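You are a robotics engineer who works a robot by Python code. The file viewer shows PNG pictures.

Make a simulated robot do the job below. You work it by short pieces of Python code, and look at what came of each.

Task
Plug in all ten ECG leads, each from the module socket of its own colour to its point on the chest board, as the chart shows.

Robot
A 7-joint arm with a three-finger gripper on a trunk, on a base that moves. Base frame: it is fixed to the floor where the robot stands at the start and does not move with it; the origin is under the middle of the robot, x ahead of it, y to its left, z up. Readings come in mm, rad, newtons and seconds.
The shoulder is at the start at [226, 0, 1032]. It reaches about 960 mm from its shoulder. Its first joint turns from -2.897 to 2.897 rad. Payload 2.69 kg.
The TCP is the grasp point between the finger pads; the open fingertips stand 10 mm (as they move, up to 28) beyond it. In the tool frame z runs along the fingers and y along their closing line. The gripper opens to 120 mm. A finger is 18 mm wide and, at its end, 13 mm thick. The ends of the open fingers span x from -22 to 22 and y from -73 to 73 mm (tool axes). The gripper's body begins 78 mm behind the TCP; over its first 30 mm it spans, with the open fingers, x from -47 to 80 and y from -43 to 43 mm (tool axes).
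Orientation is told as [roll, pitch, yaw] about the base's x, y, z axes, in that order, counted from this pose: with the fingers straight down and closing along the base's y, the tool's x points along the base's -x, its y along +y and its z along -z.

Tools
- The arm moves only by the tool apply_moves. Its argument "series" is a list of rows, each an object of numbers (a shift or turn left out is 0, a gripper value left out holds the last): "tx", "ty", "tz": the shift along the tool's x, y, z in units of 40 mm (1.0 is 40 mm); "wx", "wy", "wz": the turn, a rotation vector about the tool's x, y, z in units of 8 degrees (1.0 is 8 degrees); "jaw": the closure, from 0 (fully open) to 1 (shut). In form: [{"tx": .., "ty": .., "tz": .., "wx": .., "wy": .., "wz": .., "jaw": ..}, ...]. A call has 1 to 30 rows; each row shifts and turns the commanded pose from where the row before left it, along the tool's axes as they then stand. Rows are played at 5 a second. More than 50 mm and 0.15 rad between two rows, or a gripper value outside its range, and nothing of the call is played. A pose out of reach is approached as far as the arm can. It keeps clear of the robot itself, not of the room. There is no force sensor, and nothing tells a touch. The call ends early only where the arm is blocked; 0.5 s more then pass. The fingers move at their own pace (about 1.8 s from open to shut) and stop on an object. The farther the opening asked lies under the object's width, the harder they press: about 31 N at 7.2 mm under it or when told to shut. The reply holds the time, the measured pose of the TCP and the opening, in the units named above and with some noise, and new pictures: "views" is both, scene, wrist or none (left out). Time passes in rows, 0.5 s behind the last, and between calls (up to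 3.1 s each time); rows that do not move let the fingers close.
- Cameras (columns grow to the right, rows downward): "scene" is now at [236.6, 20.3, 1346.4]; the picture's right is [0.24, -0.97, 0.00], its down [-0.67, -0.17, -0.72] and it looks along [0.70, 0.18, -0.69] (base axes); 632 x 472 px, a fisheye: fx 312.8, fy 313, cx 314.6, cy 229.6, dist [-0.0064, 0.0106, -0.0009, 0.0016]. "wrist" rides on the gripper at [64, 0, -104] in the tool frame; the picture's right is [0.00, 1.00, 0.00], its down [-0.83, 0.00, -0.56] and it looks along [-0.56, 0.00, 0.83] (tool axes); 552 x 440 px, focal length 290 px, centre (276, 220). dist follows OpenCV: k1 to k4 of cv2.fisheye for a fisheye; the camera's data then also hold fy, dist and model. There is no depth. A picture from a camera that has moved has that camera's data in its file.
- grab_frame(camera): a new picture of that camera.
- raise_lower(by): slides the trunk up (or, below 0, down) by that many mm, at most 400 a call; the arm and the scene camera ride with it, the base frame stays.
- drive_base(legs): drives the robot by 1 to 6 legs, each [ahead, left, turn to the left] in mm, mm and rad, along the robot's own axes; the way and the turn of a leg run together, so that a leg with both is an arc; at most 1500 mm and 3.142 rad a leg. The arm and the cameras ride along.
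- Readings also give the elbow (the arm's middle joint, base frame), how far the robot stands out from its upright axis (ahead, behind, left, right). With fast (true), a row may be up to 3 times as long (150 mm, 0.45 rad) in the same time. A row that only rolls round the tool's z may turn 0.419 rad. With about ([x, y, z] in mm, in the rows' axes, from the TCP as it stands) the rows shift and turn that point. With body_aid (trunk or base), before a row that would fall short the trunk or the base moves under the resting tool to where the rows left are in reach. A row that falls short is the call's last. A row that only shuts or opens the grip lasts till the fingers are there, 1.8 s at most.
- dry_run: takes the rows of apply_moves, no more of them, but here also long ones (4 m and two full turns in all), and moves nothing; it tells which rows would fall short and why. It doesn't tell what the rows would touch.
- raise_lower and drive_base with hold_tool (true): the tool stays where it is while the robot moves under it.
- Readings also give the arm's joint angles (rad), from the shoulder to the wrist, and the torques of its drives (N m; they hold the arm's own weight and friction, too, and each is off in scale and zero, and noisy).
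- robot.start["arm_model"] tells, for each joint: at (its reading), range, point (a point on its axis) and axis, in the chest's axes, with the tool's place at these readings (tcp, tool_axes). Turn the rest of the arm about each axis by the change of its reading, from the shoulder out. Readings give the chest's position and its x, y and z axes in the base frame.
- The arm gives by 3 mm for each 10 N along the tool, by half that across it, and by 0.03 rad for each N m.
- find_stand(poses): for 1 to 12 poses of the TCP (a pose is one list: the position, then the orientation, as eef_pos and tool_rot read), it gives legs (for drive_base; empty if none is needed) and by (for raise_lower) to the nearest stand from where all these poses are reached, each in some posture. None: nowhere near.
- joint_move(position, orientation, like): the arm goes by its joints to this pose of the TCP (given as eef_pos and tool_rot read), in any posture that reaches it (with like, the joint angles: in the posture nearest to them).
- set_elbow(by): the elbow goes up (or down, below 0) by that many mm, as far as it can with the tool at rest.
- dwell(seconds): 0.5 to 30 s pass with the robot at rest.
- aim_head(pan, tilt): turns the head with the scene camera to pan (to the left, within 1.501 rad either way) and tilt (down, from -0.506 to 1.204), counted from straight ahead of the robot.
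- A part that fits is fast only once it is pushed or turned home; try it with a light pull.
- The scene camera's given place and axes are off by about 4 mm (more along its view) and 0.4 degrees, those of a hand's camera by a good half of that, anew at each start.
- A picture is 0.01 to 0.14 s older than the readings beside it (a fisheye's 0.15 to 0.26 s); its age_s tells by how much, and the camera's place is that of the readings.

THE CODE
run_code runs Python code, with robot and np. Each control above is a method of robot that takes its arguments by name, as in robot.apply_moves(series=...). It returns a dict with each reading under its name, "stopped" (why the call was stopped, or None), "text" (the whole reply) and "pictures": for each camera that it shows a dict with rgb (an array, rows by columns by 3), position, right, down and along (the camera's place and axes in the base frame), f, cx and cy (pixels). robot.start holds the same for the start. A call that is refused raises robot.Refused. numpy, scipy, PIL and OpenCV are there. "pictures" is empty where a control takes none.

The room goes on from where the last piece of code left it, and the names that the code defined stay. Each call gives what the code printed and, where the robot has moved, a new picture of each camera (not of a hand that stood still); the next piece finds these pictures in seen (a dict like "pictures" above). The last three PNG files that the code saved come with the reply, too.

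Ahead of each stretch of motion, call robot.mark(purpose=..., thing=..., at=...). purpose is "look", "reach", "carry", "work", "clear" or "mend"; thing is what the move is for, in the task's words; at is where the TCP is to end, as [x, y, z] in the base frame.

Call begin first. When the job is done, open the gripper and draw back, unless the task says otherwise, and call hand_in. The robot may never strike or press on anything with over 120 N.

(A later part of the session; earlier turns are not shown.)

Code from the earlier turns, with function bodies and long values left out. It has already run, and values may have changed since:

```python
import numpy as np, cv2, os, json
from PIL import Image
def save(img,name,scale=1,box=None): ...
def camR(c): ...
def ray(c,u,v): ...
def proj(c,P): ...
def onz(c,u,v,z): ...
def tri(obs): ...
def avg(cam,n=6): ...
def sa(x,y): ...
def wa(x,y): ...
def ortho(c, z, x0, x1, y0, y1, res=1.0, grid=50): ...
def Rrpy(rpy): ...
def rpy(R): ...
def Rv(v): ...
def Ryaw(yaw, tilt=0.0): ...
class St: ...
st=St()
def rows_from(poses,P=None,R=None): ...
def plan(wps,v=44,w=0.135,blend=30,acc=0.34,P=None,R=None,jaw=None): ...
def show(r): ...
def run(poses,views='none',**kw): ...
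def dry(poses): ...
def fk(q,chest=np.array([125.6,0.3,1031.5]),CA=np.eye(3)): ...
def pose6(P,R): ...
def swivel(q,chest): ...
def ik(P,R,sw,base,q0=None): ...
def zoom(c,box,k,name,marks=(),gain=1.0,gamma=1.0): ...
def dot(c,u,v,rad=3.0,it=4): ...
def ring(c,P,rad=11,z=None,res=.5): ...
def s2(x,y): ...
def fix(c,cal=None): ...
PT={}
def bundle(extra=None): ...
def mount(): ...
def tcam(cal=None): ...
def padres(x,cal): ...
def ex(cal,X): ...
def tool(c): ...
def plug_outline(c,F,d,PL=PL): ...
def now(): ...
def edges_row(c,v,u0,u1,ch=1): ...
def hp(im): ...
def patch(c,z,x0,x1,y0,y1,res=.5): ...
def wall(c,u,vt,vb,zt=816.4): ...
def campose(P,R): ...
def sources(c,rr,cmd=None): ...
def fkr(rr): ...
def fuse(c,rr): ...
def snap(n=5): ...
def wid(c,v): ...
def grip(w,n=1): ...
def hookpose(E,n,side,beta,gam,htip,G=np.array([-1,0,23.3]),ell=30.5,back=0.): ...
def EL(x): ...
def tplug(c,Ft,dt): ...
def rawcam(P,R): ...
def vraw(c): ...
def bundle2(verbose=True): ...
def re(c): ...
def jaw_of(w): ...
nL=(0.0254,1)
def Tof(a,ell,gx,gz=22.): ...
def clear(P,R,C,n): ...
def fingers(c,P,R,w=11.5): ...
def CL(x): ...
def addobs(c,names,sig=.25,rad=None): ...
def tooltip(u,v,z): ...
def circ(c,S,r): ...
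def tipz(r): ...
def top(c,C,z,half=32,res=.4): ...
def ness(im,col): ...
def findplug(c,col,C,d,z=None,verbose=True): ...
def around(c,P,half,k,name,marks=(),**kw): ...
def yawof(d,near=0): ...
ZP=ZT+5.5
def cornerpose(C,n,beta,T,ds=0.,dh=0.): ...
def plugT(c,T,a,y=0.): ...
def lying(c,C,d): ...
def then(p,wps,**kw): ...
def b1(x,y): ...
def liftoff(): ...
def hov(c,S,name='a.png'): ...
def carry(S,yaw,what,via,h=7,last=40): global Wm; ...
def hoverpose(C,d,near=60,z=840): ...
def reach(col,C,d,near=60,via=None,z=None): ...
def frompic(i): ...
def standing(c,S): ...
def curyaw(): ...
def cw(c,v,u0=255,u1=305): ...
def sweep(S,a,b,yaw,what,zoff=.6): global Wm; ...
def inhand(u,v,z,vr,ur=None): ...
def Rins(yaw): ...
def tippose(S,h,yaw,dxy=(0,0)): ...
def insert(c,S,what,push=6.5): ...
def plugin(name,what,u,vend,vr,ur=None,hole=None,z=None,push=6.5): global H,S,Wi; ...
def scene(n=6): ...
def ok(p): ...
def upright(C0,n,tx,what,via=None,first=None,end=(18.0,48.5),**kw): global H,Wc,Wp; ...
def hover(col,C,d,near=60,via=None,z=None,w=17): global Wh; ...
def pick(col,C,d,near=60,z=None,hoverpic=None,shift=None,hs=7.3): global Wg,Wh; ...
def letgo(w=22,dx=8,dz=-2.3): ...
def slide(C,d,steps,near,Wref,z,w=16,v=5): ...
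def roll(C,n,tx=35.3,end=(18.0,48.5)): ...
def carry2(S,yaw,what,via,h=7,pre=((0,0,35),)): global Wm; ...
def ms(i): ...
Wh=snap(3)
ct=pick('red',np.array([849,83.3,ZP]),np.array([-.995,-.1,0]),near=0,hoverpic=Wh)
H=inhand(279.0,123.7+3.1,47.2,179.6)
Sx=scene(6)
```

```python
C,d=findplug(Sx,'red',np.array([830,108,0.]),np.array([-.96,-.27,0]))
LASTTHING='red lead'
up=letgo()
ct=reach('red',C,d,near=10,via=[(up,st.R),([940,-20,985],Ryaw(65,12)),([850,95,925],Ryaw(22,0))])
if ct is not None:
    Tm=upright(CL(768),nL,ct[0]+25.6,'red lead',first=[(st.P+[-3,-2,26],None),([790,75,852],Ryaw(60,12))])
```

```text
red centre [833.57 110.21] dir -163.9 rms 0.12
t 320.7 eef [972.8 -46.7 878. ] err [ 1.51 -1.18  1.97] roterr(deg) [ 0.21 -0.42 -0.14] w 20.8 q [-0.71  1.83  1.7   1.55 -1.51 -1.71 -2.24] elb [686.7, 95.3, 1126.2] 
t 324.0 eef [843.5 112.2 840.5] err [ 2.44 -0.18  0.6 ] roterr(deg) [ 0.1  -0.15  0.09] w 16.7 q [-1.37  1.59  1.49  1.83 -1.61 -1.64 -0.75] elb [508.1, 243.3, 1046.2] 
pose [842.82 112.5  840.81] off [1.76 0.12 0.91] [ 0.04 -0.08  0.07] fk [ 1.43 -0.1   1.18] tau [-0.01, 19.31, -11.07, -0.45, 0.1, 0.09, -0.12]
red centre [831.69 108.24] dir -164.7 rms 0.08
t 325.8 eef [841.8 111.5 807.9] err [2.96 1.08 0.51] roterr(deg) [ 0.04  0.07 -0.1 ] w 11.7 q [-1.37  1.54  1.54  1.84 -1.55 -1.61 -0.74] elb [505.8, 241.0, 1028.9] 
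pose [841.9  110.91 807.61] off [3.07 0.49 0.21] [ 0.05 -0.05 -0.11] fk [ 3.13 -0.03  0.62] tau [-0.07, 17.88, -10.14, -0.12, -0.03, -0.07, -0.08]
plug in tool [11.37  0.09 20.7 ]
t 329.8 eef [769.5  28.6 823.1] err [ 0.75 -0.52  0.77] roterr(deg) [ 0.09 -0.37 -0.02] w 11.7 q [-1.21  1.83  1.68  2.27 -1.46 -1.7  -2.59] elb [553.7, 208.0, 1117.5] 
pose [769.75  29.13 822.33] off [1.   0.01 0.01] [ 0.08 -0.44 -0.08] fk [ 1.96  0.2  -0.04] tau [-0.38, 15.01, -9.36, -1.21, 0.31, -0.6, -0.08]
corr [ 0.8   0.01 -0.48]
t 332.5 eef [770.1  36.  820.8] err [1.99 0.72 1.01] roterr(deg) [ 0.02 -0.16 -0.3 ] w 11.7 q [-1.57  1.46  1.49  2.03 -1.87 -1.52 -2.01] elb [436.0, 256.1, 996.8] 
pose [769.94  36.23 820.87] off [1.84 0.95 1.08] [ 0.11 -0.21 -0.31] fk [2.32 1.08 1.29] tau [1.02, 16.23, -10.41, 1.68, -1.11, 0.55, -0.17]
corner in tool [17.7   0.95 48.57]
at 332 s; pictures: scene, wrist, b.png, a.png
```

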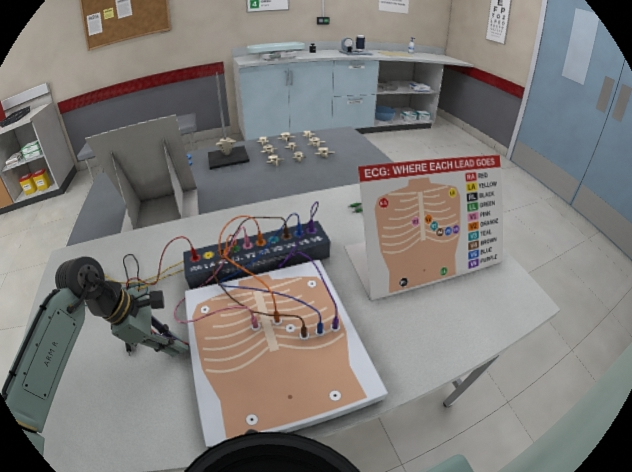

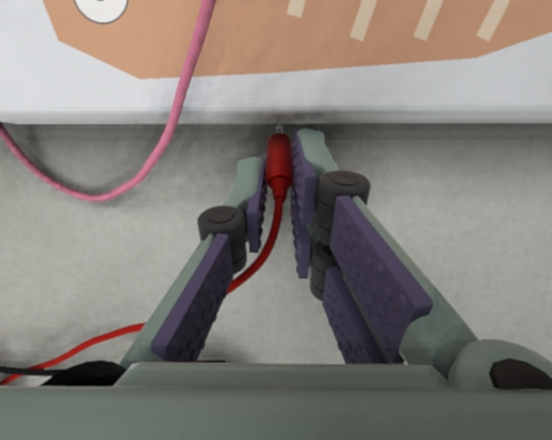

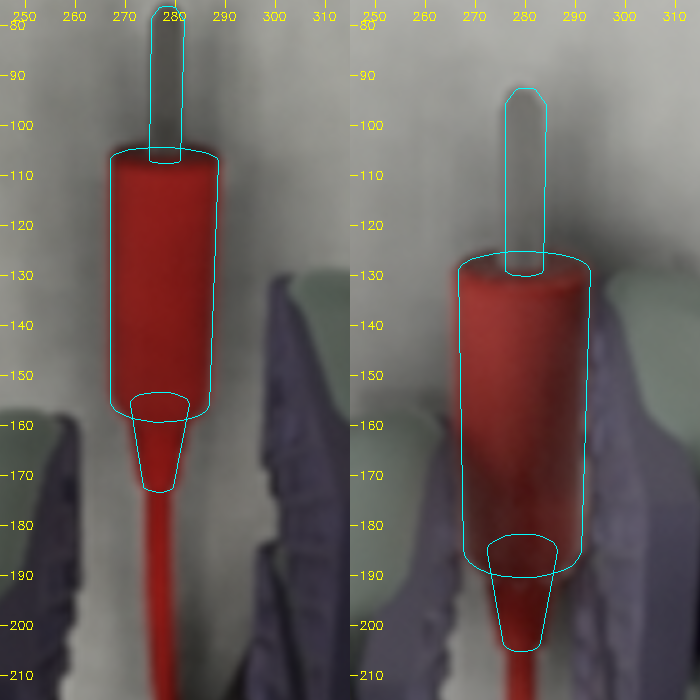

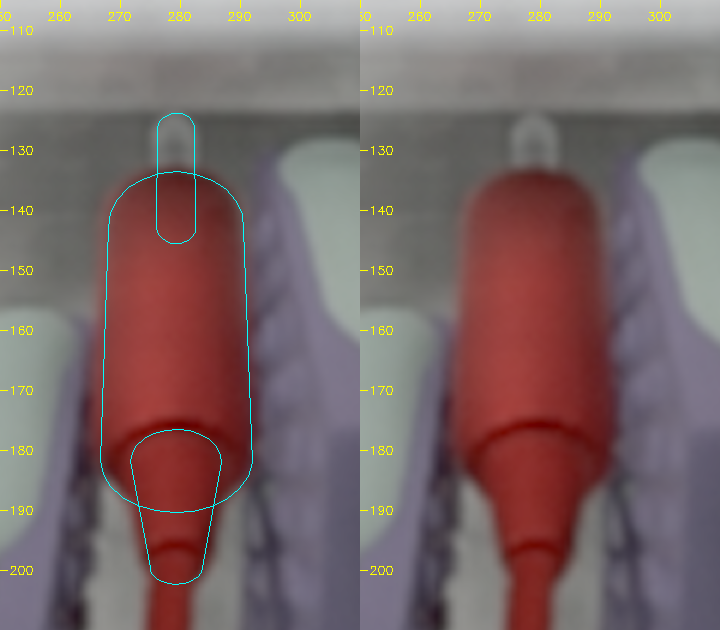

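```python
H=inhand(279.1,124+3.1,47.8,175.6); print(H)
Wm=carry2(PT['RA'],85,'red lead',[([785,38,900],Ryaw(87,-5)),([835,5,925],Ryaw(85,12))],pre=((5,3,32),))
```

```text
{'T': array([17.29, -0.11, 47.8 ]), 'a': np.float64(19.6), 'fy': 0.0}
t 335.3 eef [836.6 -44.3 874.1] err [ 1.94 -0.78 -1.87] roterr(deg) [ 0.24 -0.45 -0.01] w 11.7 q [-1.    1.91  1.6   2.05 -1.65 -1.68 -2.52] elb [615.5, 164.2, 1147.1] 
pose [834.85 -43.5  875.38] off [ 0.19  0.02 -0.58] [ 0.31 -0.4  -0.1 ] fk [-0.08  0.42 -0.3 ] tau [-0.65, 16.26, -9.97, -2.11, 0.25, -0.46, -0.06]
socket px [280.2  117.07]
at 335 s; pictures: scene, wrist, a.png
```

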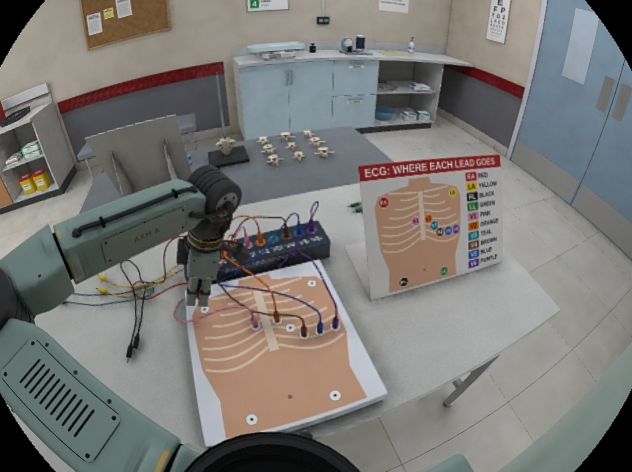

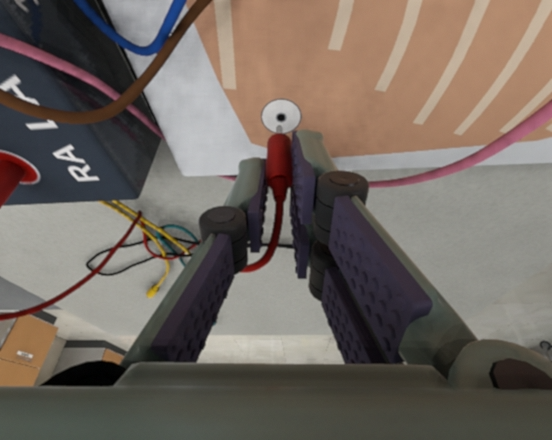

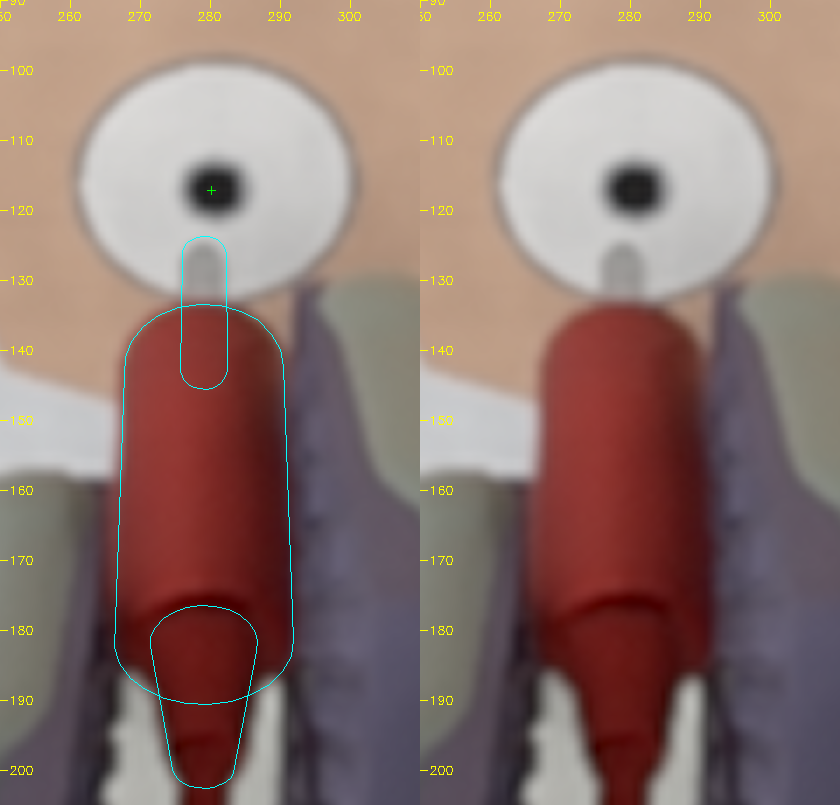

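```python
Wi=plugin('RA','red lead',279.0,124.3,175.8,ur=279.0,z=47.5)
Sx=scene(6); Image.fromarray(ortho(Sx,ZP,760,1210,-60,480,res=0.5,grid=50)).save('b.png')
zoom(Wi,(70,170,250,320),5.5,'c.png')
```

```text
{'T': array([17.23, -0.16, 47.5 ]), 'a': np.float64(19.400000000000002), 'fy': np.float64(-0.0006247526815190851)}
hole [280.69 117.12]
S [834.48 -43.74 816.53] [-0.25  0.05  0.  ]
tip err [0.85 0.2  8.32]
t 336.4 eef [835.1 -43.6 863.9] err [ 1.24 -0.05  1.76] roterr(deg) [ 0.   -0.25 -0.11] w 11.7 q [-1.    1.89  1.61  2.05 -1.63 -1.66 -2.52] elb [612.4, 167.6, 1143.5] 
  first push: tip [-0.06 -0.36 -3.08]
t 337.5 eef [835.  -42.  853.8] err [1.14 1.55 5.06] roterr(deg) [ 0.11 -0.32 -0.07] w 11.7 q [-0.99  1.87  1.63  2.06 -1.61 -1.66 -2.53] elb [618.7, 167.9, 1133.2] 
  pressed: tip [  1.24  -0.72 -13.65] force ~ 17.3
t 338.2 eef [835.2 -41.7 853.9] err [ 1.34  1.85 -2.39] roterr(deg) [-0.22 -0.18 -0.14] w 11.7 q [-1.    1.87  1.63  2.06 -1.61 -1.66 -2.52] elb [616.2, 168.9, 1137.1] 
  pulled: tip [  0.23   0.48 -14.9 ]
pose [834.6  -41.96 853.08] off [ 0.74  1.59 -3.22] [-0.27 -0.16 -0.09] fk [ 0.37  1.37 -3.85] tau [-0.29, 19.11, -12.07, -2.42, 0.88, -1.32, -0.13]
at 338 s; pictures: scene, wrist, a.png, b.png, c.png
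```

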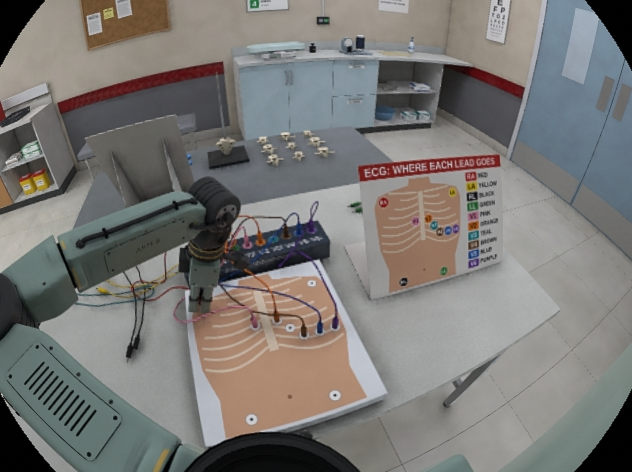

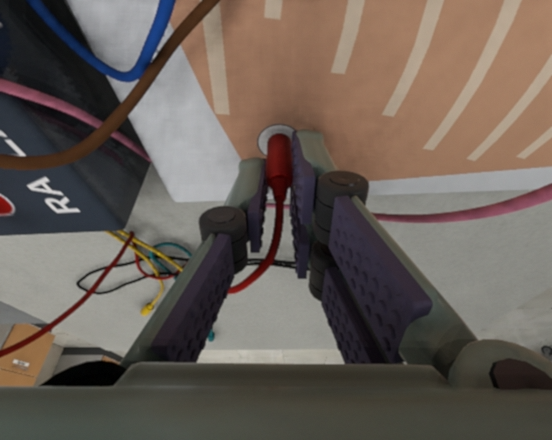

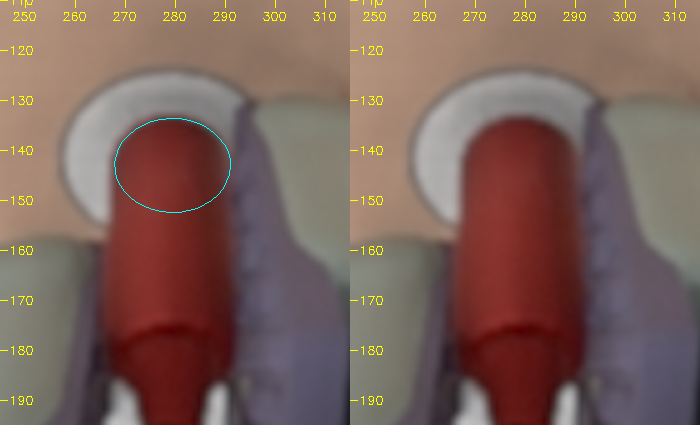

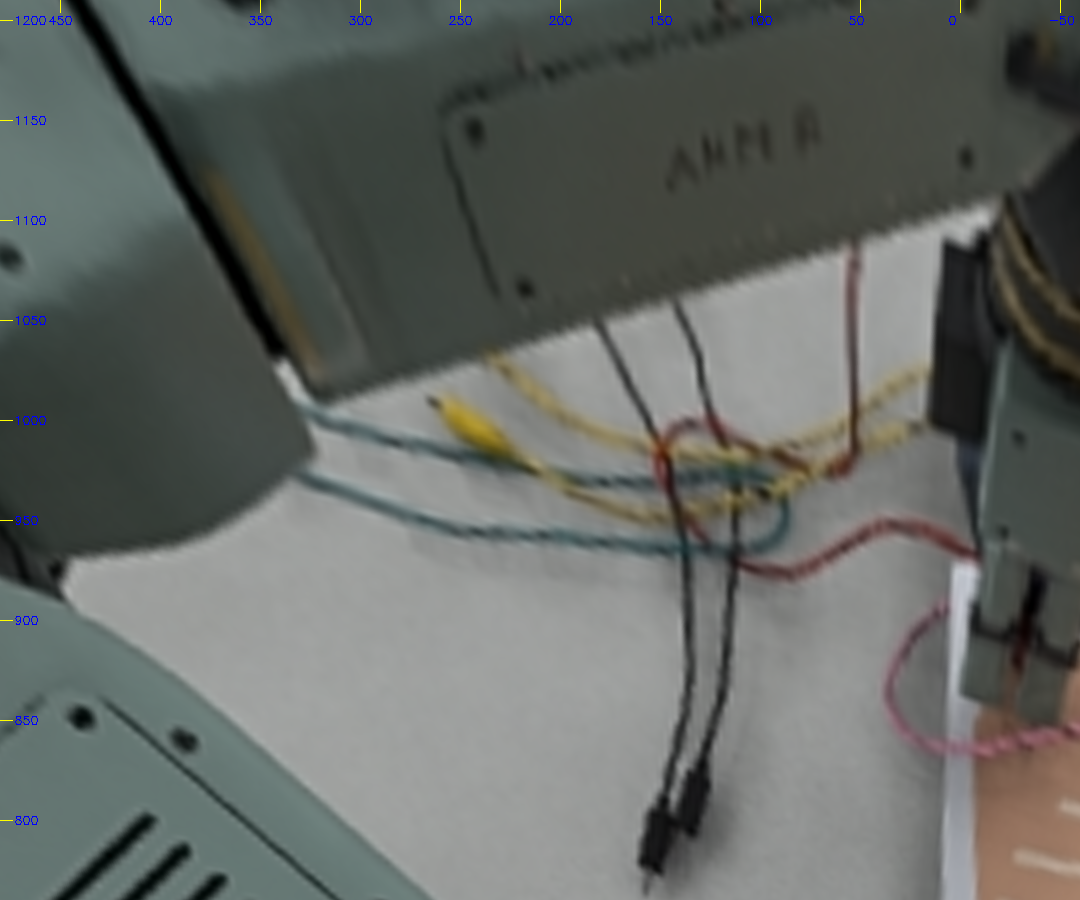

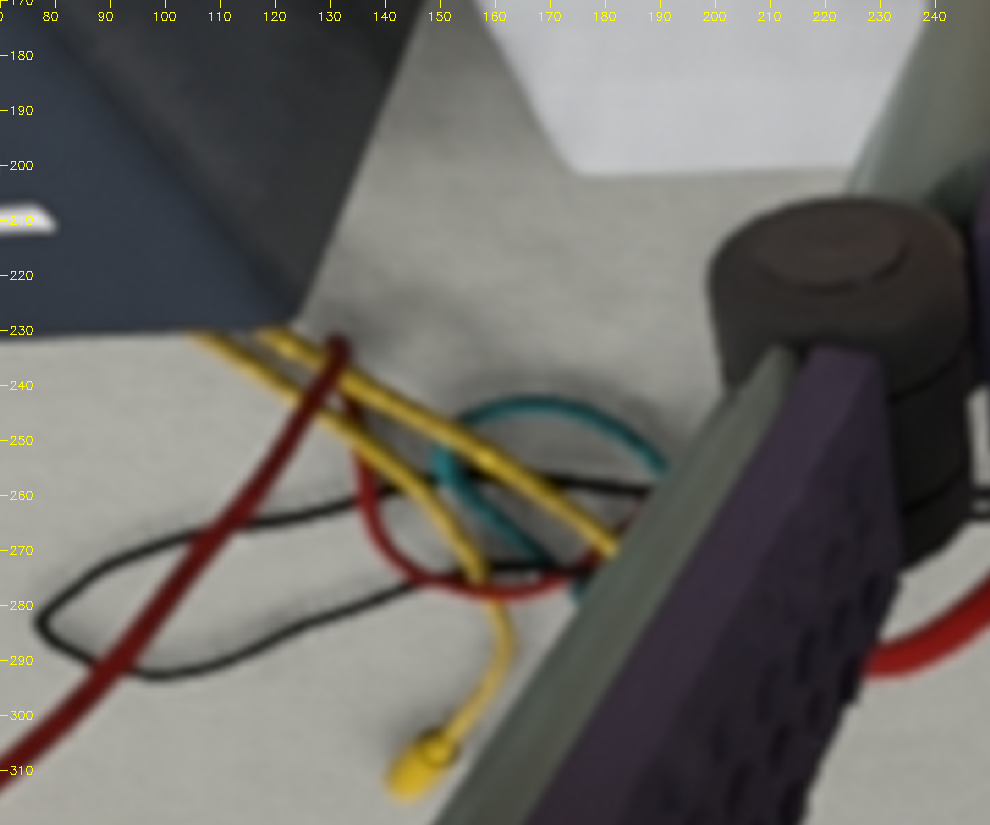

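```python
C,d=findplug(Sx,'yellow',np.array([998,245,0.]),np.array([.62,.78,0]),788.)
LASTTHING='red lead'
up=letgo(dz=-3.0)
Wh=hover('yellow',C,d,near=-120,via=[(up,st.R),([850,-20,975],Ryaw(60,12)),([965,200,945],Ryaw(-100,0))],z=788.)
Sx=scene(6); Image.fromarray(ortho(Sx,ZP,760,1210,-60,480,res=0.5,grid=50)).save('b.png')
```

```text
yellow centre [995.23 242.63] dir 56.4 rms 0.2
t 338.9 eef [835.2 -41.5 854.3] err [1.34 2.05 1.01] roterr(deg) [ 0.34 -0.28 -0.05] w 20.8 q [-1.    1.87  1.63  2.06 -1.61 -1.66 -2.53] elb [616.9, 168.6, 1135.0] 
t 346.2 eef [992.8 237.6 843.6] err [1.89 1.47 2.6 ] roterr(deg) [ 0.25 -0.24 -0.12] w 17.5 q [-0.94  1.58  1.44  0.85 -1.48 -1.67  2.25] elb [637.8, 164.5, 1044.7] 
pose [992.93 236.69 844.18] off [2.02 0.55 3.18] [ 0.21 -0.25 -0.16] fk [2.67 0.81 3.29] tau [-0.8, 27.96, -8.27, 1.19, 0.08, 0.13, -0.14]
at 346 s; pictures: scene, wrist, a.png, b.png
```

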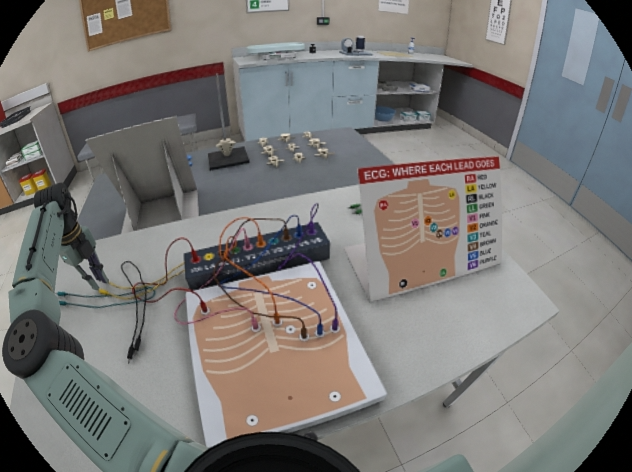

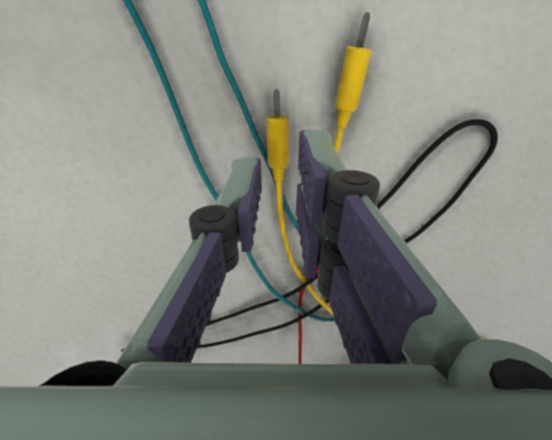

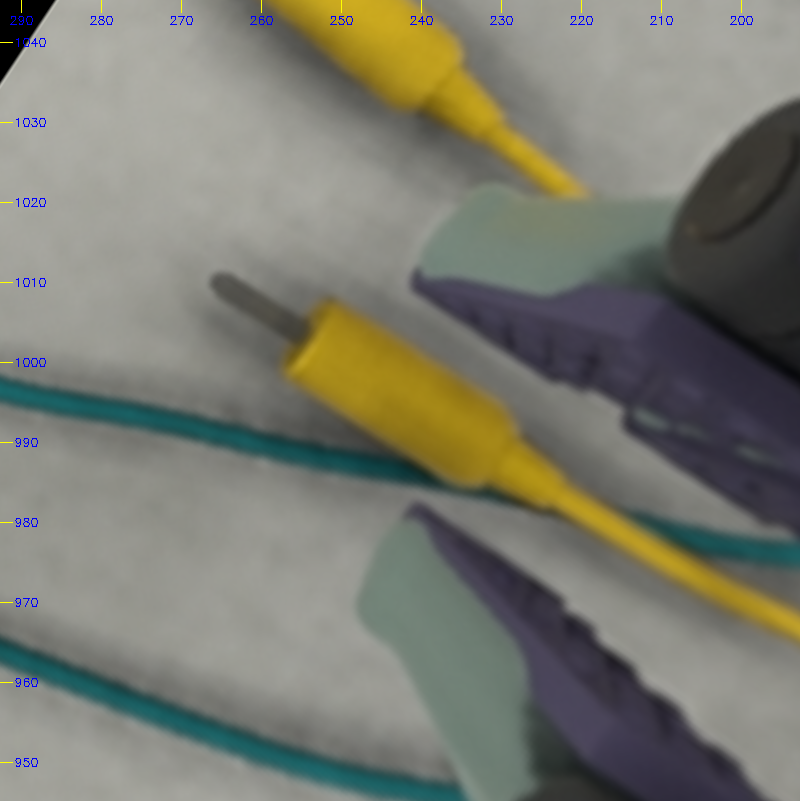

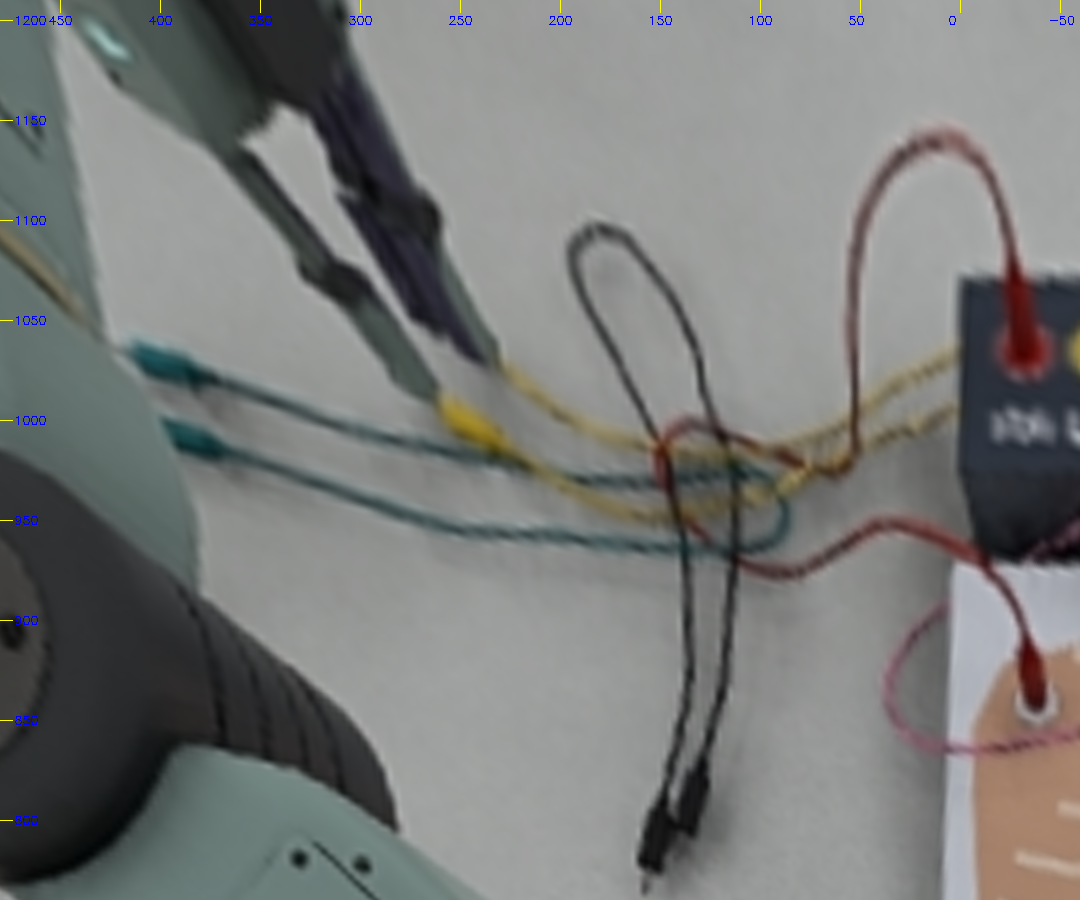

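```python
ct=pick('yellow',np.array([995.5,242.5,789.2]),d,near=-120,z=789.2,hoverpic=Wh)
```

```text
yellow centre [996.02 242.88] dir 57.9 rms 0.08
t 347.8 eef [991.3 237.5 811. ] err [1.02 2.15 3.58] roterr(deg) [ 0.2  -0.33 -0.12] w 12.1 q [-0.96  1.52  1.44  0.87 -1.45 -1.63  2.22] elb [637.1, 170.5, 1027.4] 
pose [991.61 236.57 810.66] off [1.32 1.23 3.24] [ 0.22 -0.29 -0.02] fk [1.64 1.65 2.84] tau [-0.21, 25.46, -7.81, 1.41, -0.04, 0.17, -0.15]
plug in tool [ 8.36  0.33 21.51]
at 348 s; pictures: scene, wrist, b.png
```

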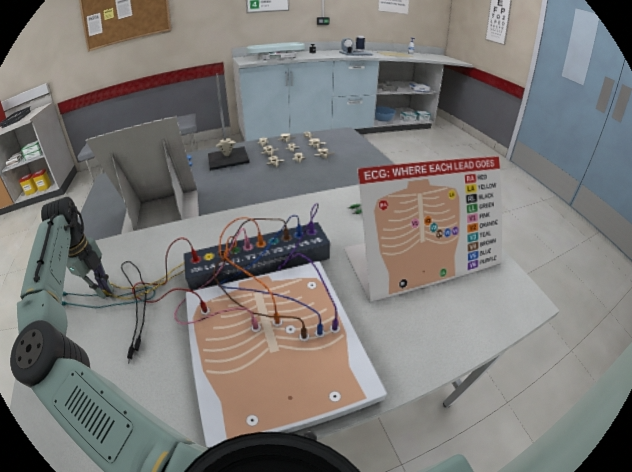

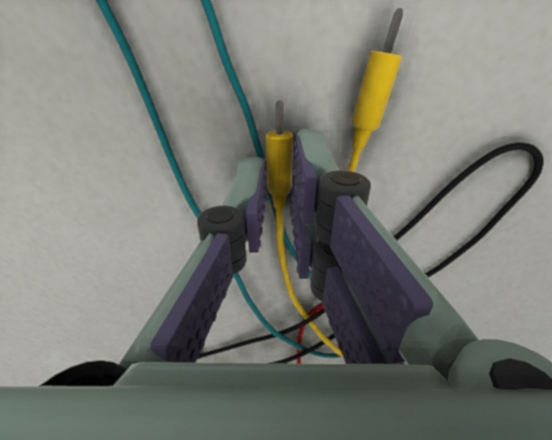

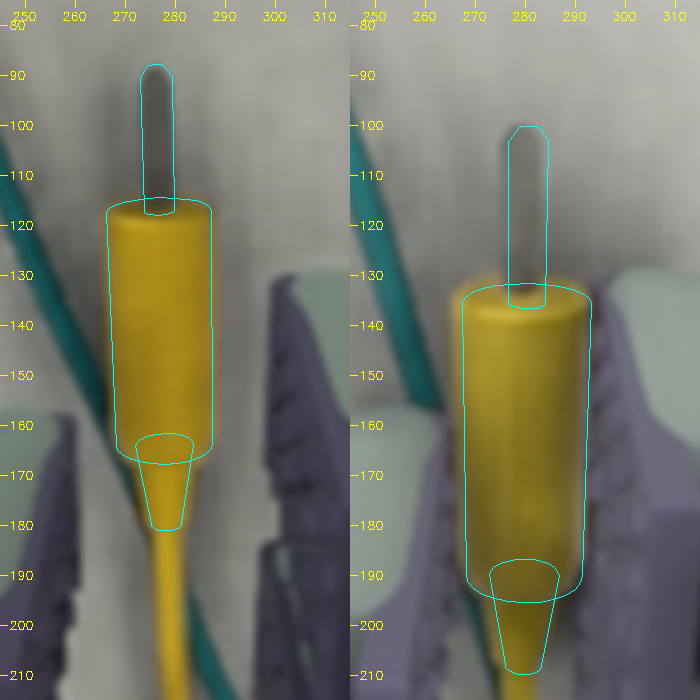

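```python
Tm=upright(CL(765),nL,(33.4,24.0),'yellow lead',first=[(st.P+[-3,0,30],None),([905,235,865],Ryaw(-60,0)),([830,165,870],Ryaw(0,0)),([785,85,860],Ryaw(60,12))])
Sx=scene(6); Image.fromarray(ortho(Sx,ZP,760,1210,-60,480,res=0.5,grid=50)).save('b.png')
```

```text
t 355.0 eef [767.7  28.4 820.4] err [ 2.01  1.63 -0.99] roterr(deg) [ 0.04 -0.21 -0.4 ] w 12.1 q [-1.24  1.74  1.66  2.27 -1.43 -1.73 -2.56] elb [548.4, 222.1, 1096.3] 
pose [767.47  28.69 820.64] off [ 1.78  1.92 -0.75] [ 0.12 -0.28 -0.37] fk [ 2.35  1.73 -1.27] tau [-0.62, 15.92, -9.39, -0.76, 0.18, -0.48, -0.05]
corr [ 1.42  1.53 -1.08]
t 357.9 eef [765.5  34.  823.3] err [1.01 0.17 2.91] roterr(deg) [ 0.42 -0.28 -0.26] w 12.1 q [-1.57  1.41  1.47  2.05 -1.83 -1.56 -2.03] elb [433.0, 253.6, 984.5] 
pose [765.61  34.34 821.84] off [1.12 0.51 1.45] [ 0.37 -0.26 -0.23] fk [0.96 0.93 0.98] tau [-0.08, 16.38, -10.33, 1.76, -0.99, 0.61, -0.12]
corner in tool [15.69 -0.25 48.62]
at 358 s; pictures: scene, wrist, a.png, b.png
```

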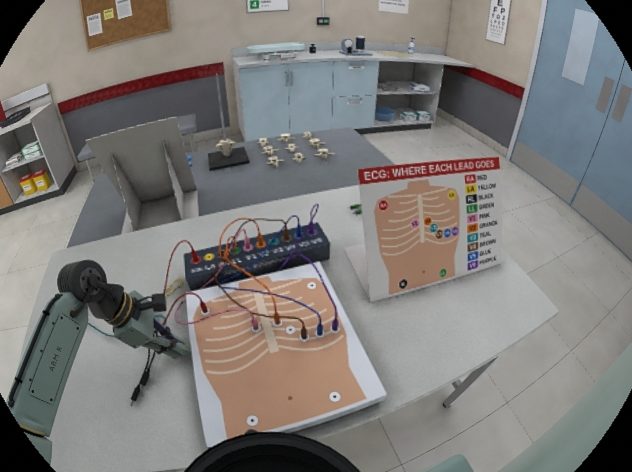

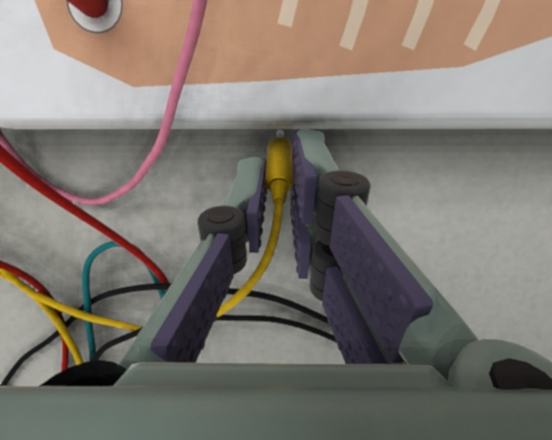

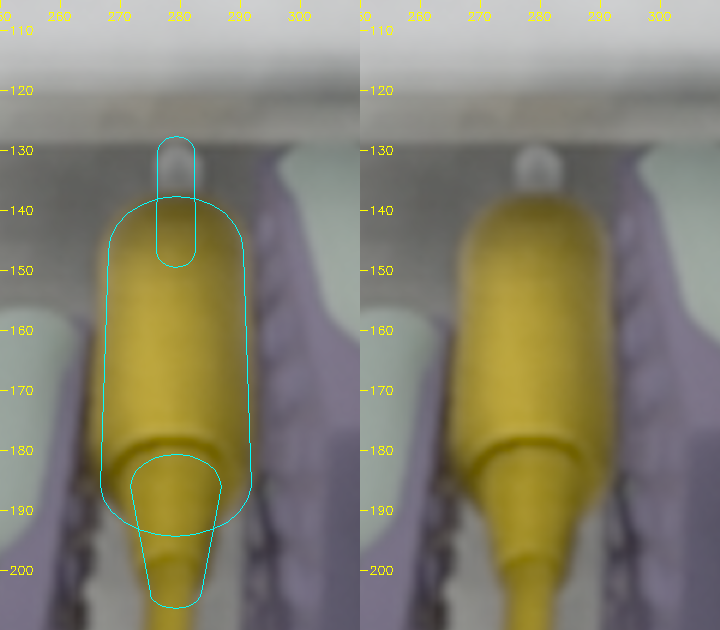

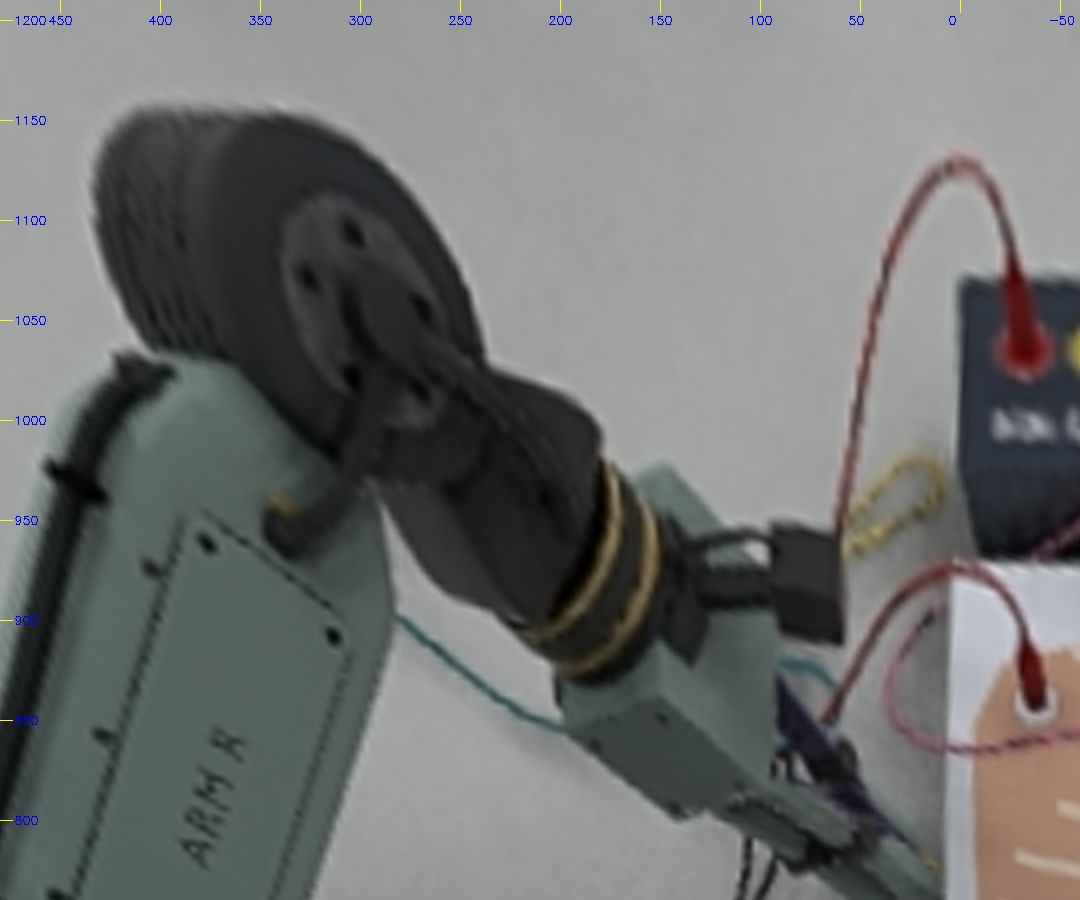

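```python
H=inhand(279.7,129.3+3.1,47.8,178.5); print(H)
Wm=carry2(PT['yellow'],100,'yellow lead',[([790,50,905],Ryaw(90,-5)),([890,0,965],Ryaw(96,12))],pre=((-10,5,68),(0,0,30)))
Sx=scene(6); Image.fromarray(ortho(Sx,ZP,610,1060,-60,480,res=0.5,grid=50)).save('b.png')
```

```text
{'T': array([14.6 ,  0.22, 47.8 ]), 'a': np.float64(17.3), 'fy': 0.0}
t 361.8 eef [975.8 -76.1 902.4] err [1.81 0.25 1.6 ] roterr(deg) [ 0.16 -0.25 -0.1 ] w 12.1 q [-0.64  1.83  1.65  1.4  -1.65 -1.78 -2.48] elb [700.5, 75.5, 1128.3] 
pose [975.28 -75.85 902.55] off [1.29 0.5  1.75] [ 0.13 -0.29 -0.1 ] fk [1.28 0.5  1.07] tau [-0.37, 22.5, -10.28, -1.83, 0.4, -0.28, -0.15]
socket px [282.82 120.42]
at 362 s; pictures: scene, wrist, a.png, b.png
```

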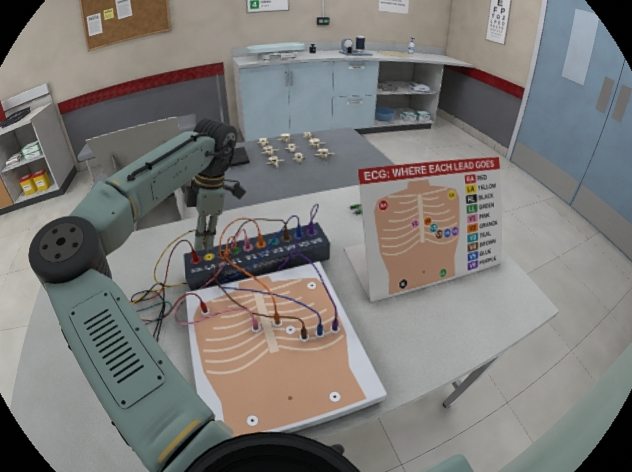

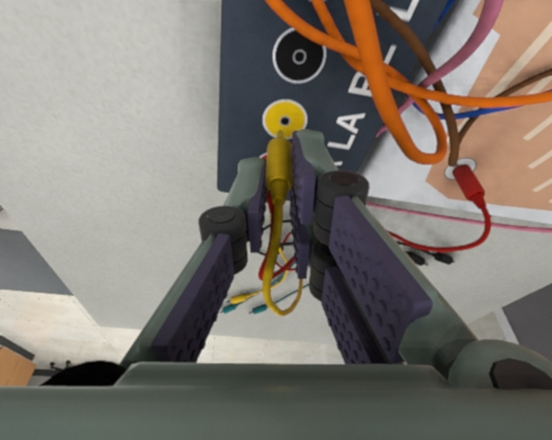

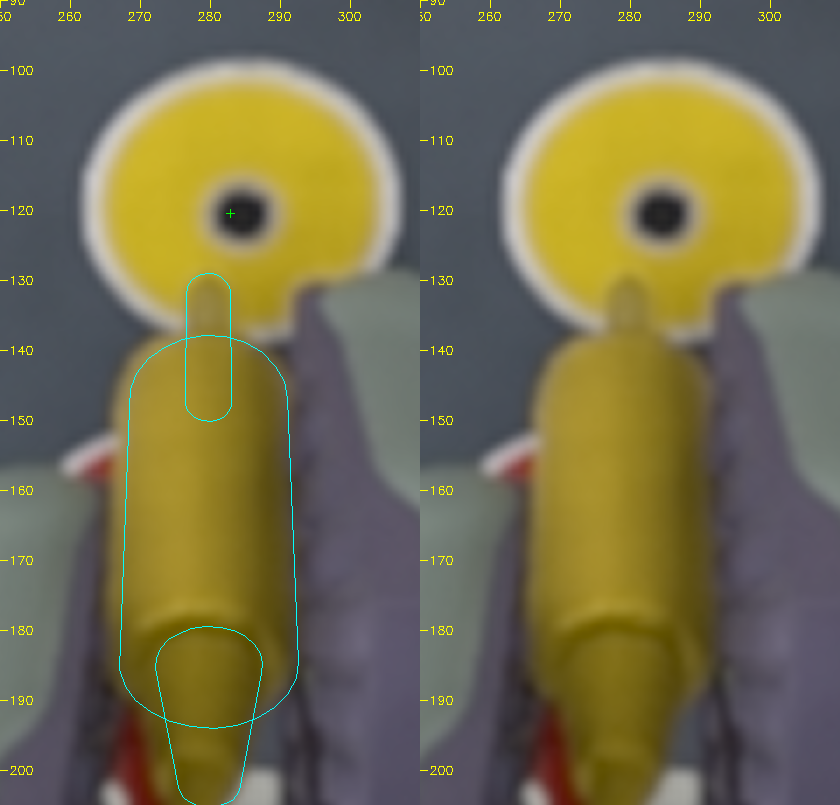

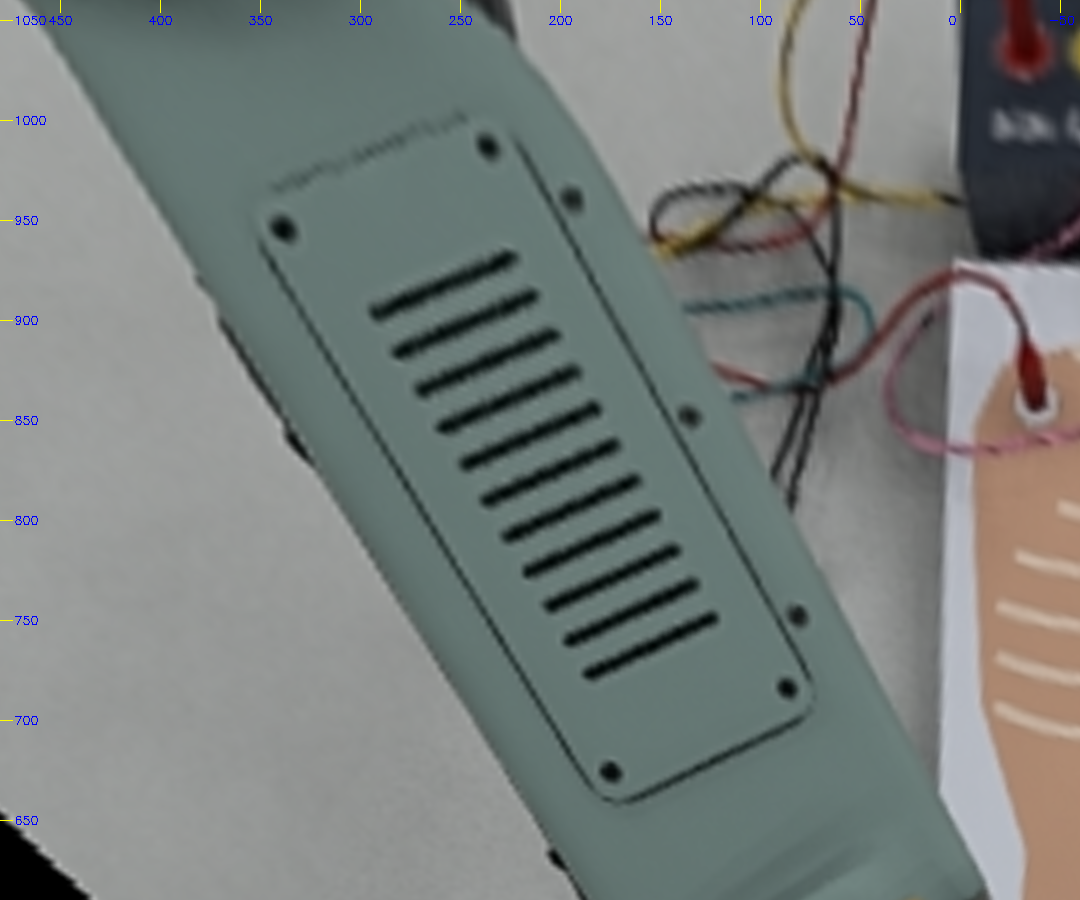

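```python
Wi=plugin('yellow','yellow lead',279.8,129.6,178.6,ur=278.6,z=47.5)
zoom(Wi,(200,220,480,340),4,'c.png')
for c_,px in ((Wm,(238,299)),(Wm,(230,309)),(Wm,(260,309)),(Wm,(417,257)),(Wm,(445,258))): print(onz(c_,*px,ZP))
```

```text
{'T': array([14.54,  0.27, 47.5 ]), 'a': np.float64(17.0), 'fy': np.float64(0.014781803871155614)}
hole [284.52 120.71]
S [972.8  -76.11 842.22] [-0.92  0.    0.  ]
tip err [ 2.42  0.57 10.65]
t 363.2 eef [972.2 -76.8 886.5] err [ 1.39 -0.    1.85] roterr(deg) [ 0.18 -0.22 -0.24] w 12.1 q [-0.65  1.81  1.66  1.44 -1.63 -1.75 -2.5 ] elb [696.4, 80.3, 1124.5] 
  first push: tip [-0.32  0.95 -5.02]
t 364.2 eef [972.  -75.7 879. ] err [1.19 1.1  7.75] roterr(deg) [ 0.2  -0.38 -0.12] w 12.1 q [-0.65  1.8   1.66  1.44 -1.61 -1.74 -2.51] elb [699.3, 81.2, 1112.2] 
  pressed: tip [  0.75   0.49 -14.17] force ~ 15.6
t 364.8 eef [972.1 -75.7 879. ] err [1.29 1.1  0.73] roterr(deg) [ 0.18 -0.22  0.05] w 12.1 q [-0.65  1.8   1.66  1.44 -1.62 -1.75 -2.51] elb [699.3, 81.2, 1112.2] 
  pulled: tip [  0.89  -0.14 -12.18]
pose [972.48 -75.91 879.15] off [1.68 0.88 0.88] [ 0.15 -0.25 -0.03] fk [2.16 0.31 0.76] tau [1.06, 21.85, -10.52, -1.15, -0.32, -0.26, -0.09]
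[976.81 289.76 786.9 ]
[987.47 334.78 786.9 ]
[936.33 324.21 786.9 ]
[764.83 116.46 786.9 ]
[729.33 111.96 786.9 ]
at 365 s; pictures: scene, wrist, a.png, c.png
```

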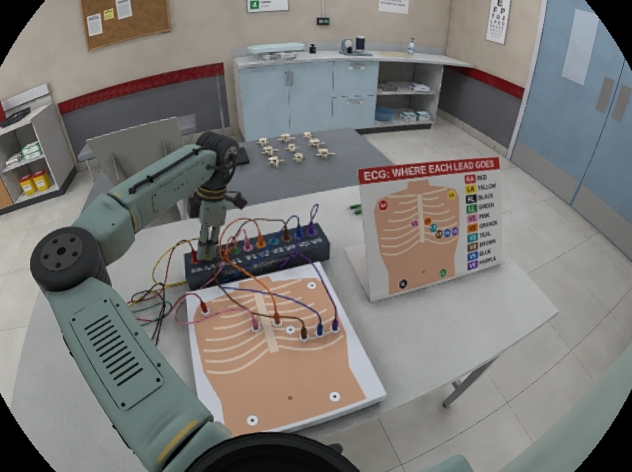

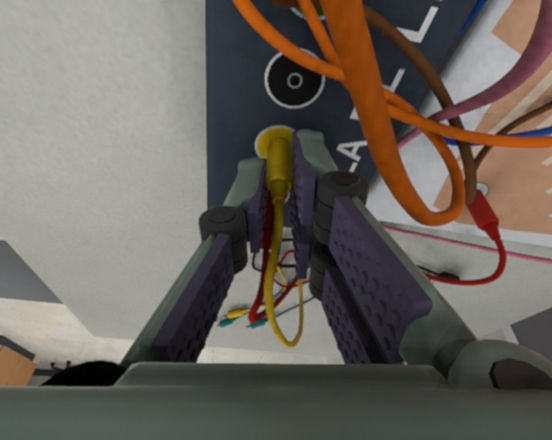

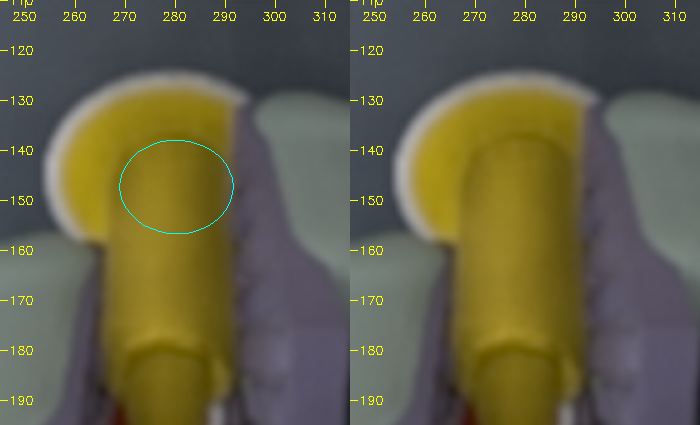

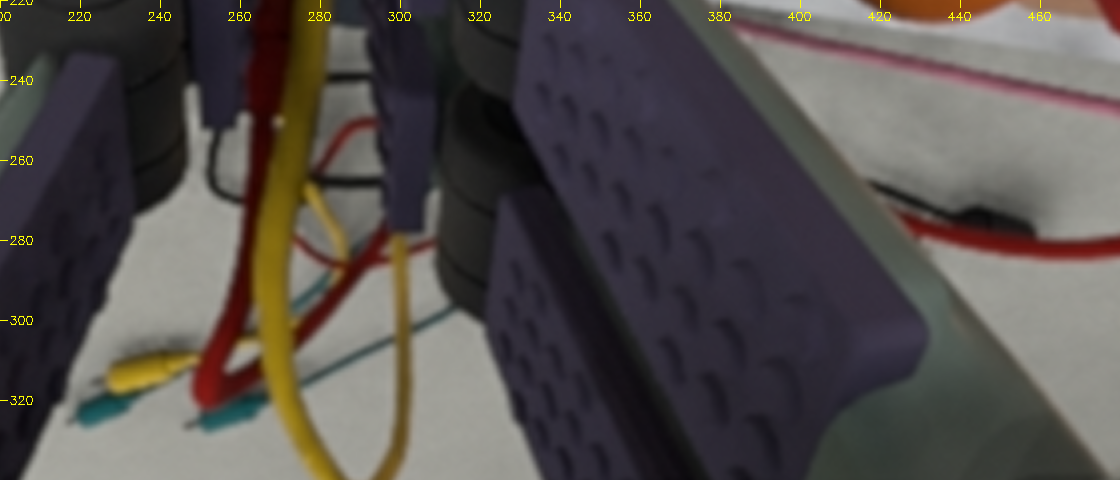

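```python
LASTTHING='yellow lead'
letgo(); up=st.P+[0,0,70]
C=np.array([735,114,ZP]); d=np.array([-.97,.24,0])
Wh=hover('black',C,d,near=0,via=[(up,st.R),([950,-50,1000],Ryaw(85,12)),([780,100,945],Ryaw(0,0))])
Sx=scene(6); Image.fromarray(ortho(Sx,ZP,660,1110,-60,480,res=0.5,grid=50)).save('b.png')
```

```text
t 365.5 eef [971.9 -75.  877.3] err [1.09 1.8  1.33] roterr(deg) [ 0.18 -0.22  0.05] w 20.7 q [-0.66  1.79  1.66  1.45 -1.61 -1.74 -2.51] elb [700.2, 84.1, 1115.5] 
t 370.6 eef [743.7 113.3 840.4] err [1.13 1.17 0.5 ] roterr(deg) [-0.12 -0.26 -0.14] w 16.8 q [-1.63  1.57  1.46  2.13 -1.63 -1.66 -0.27] elb [413.1, 259.3, 1037.6] 
pose [744.65 113.44 839.53] off [ 2.08  1.32 -0.37] [-0.04 -0.33 -0.26] fk [ 2.01  1.73 -0.6 ] tau [-0.41, 16.17, -9.9, -0.42, 0.02, -0.04, -0.14]
at 371 s; pictures: scene, wrist, a.png, b.png
```

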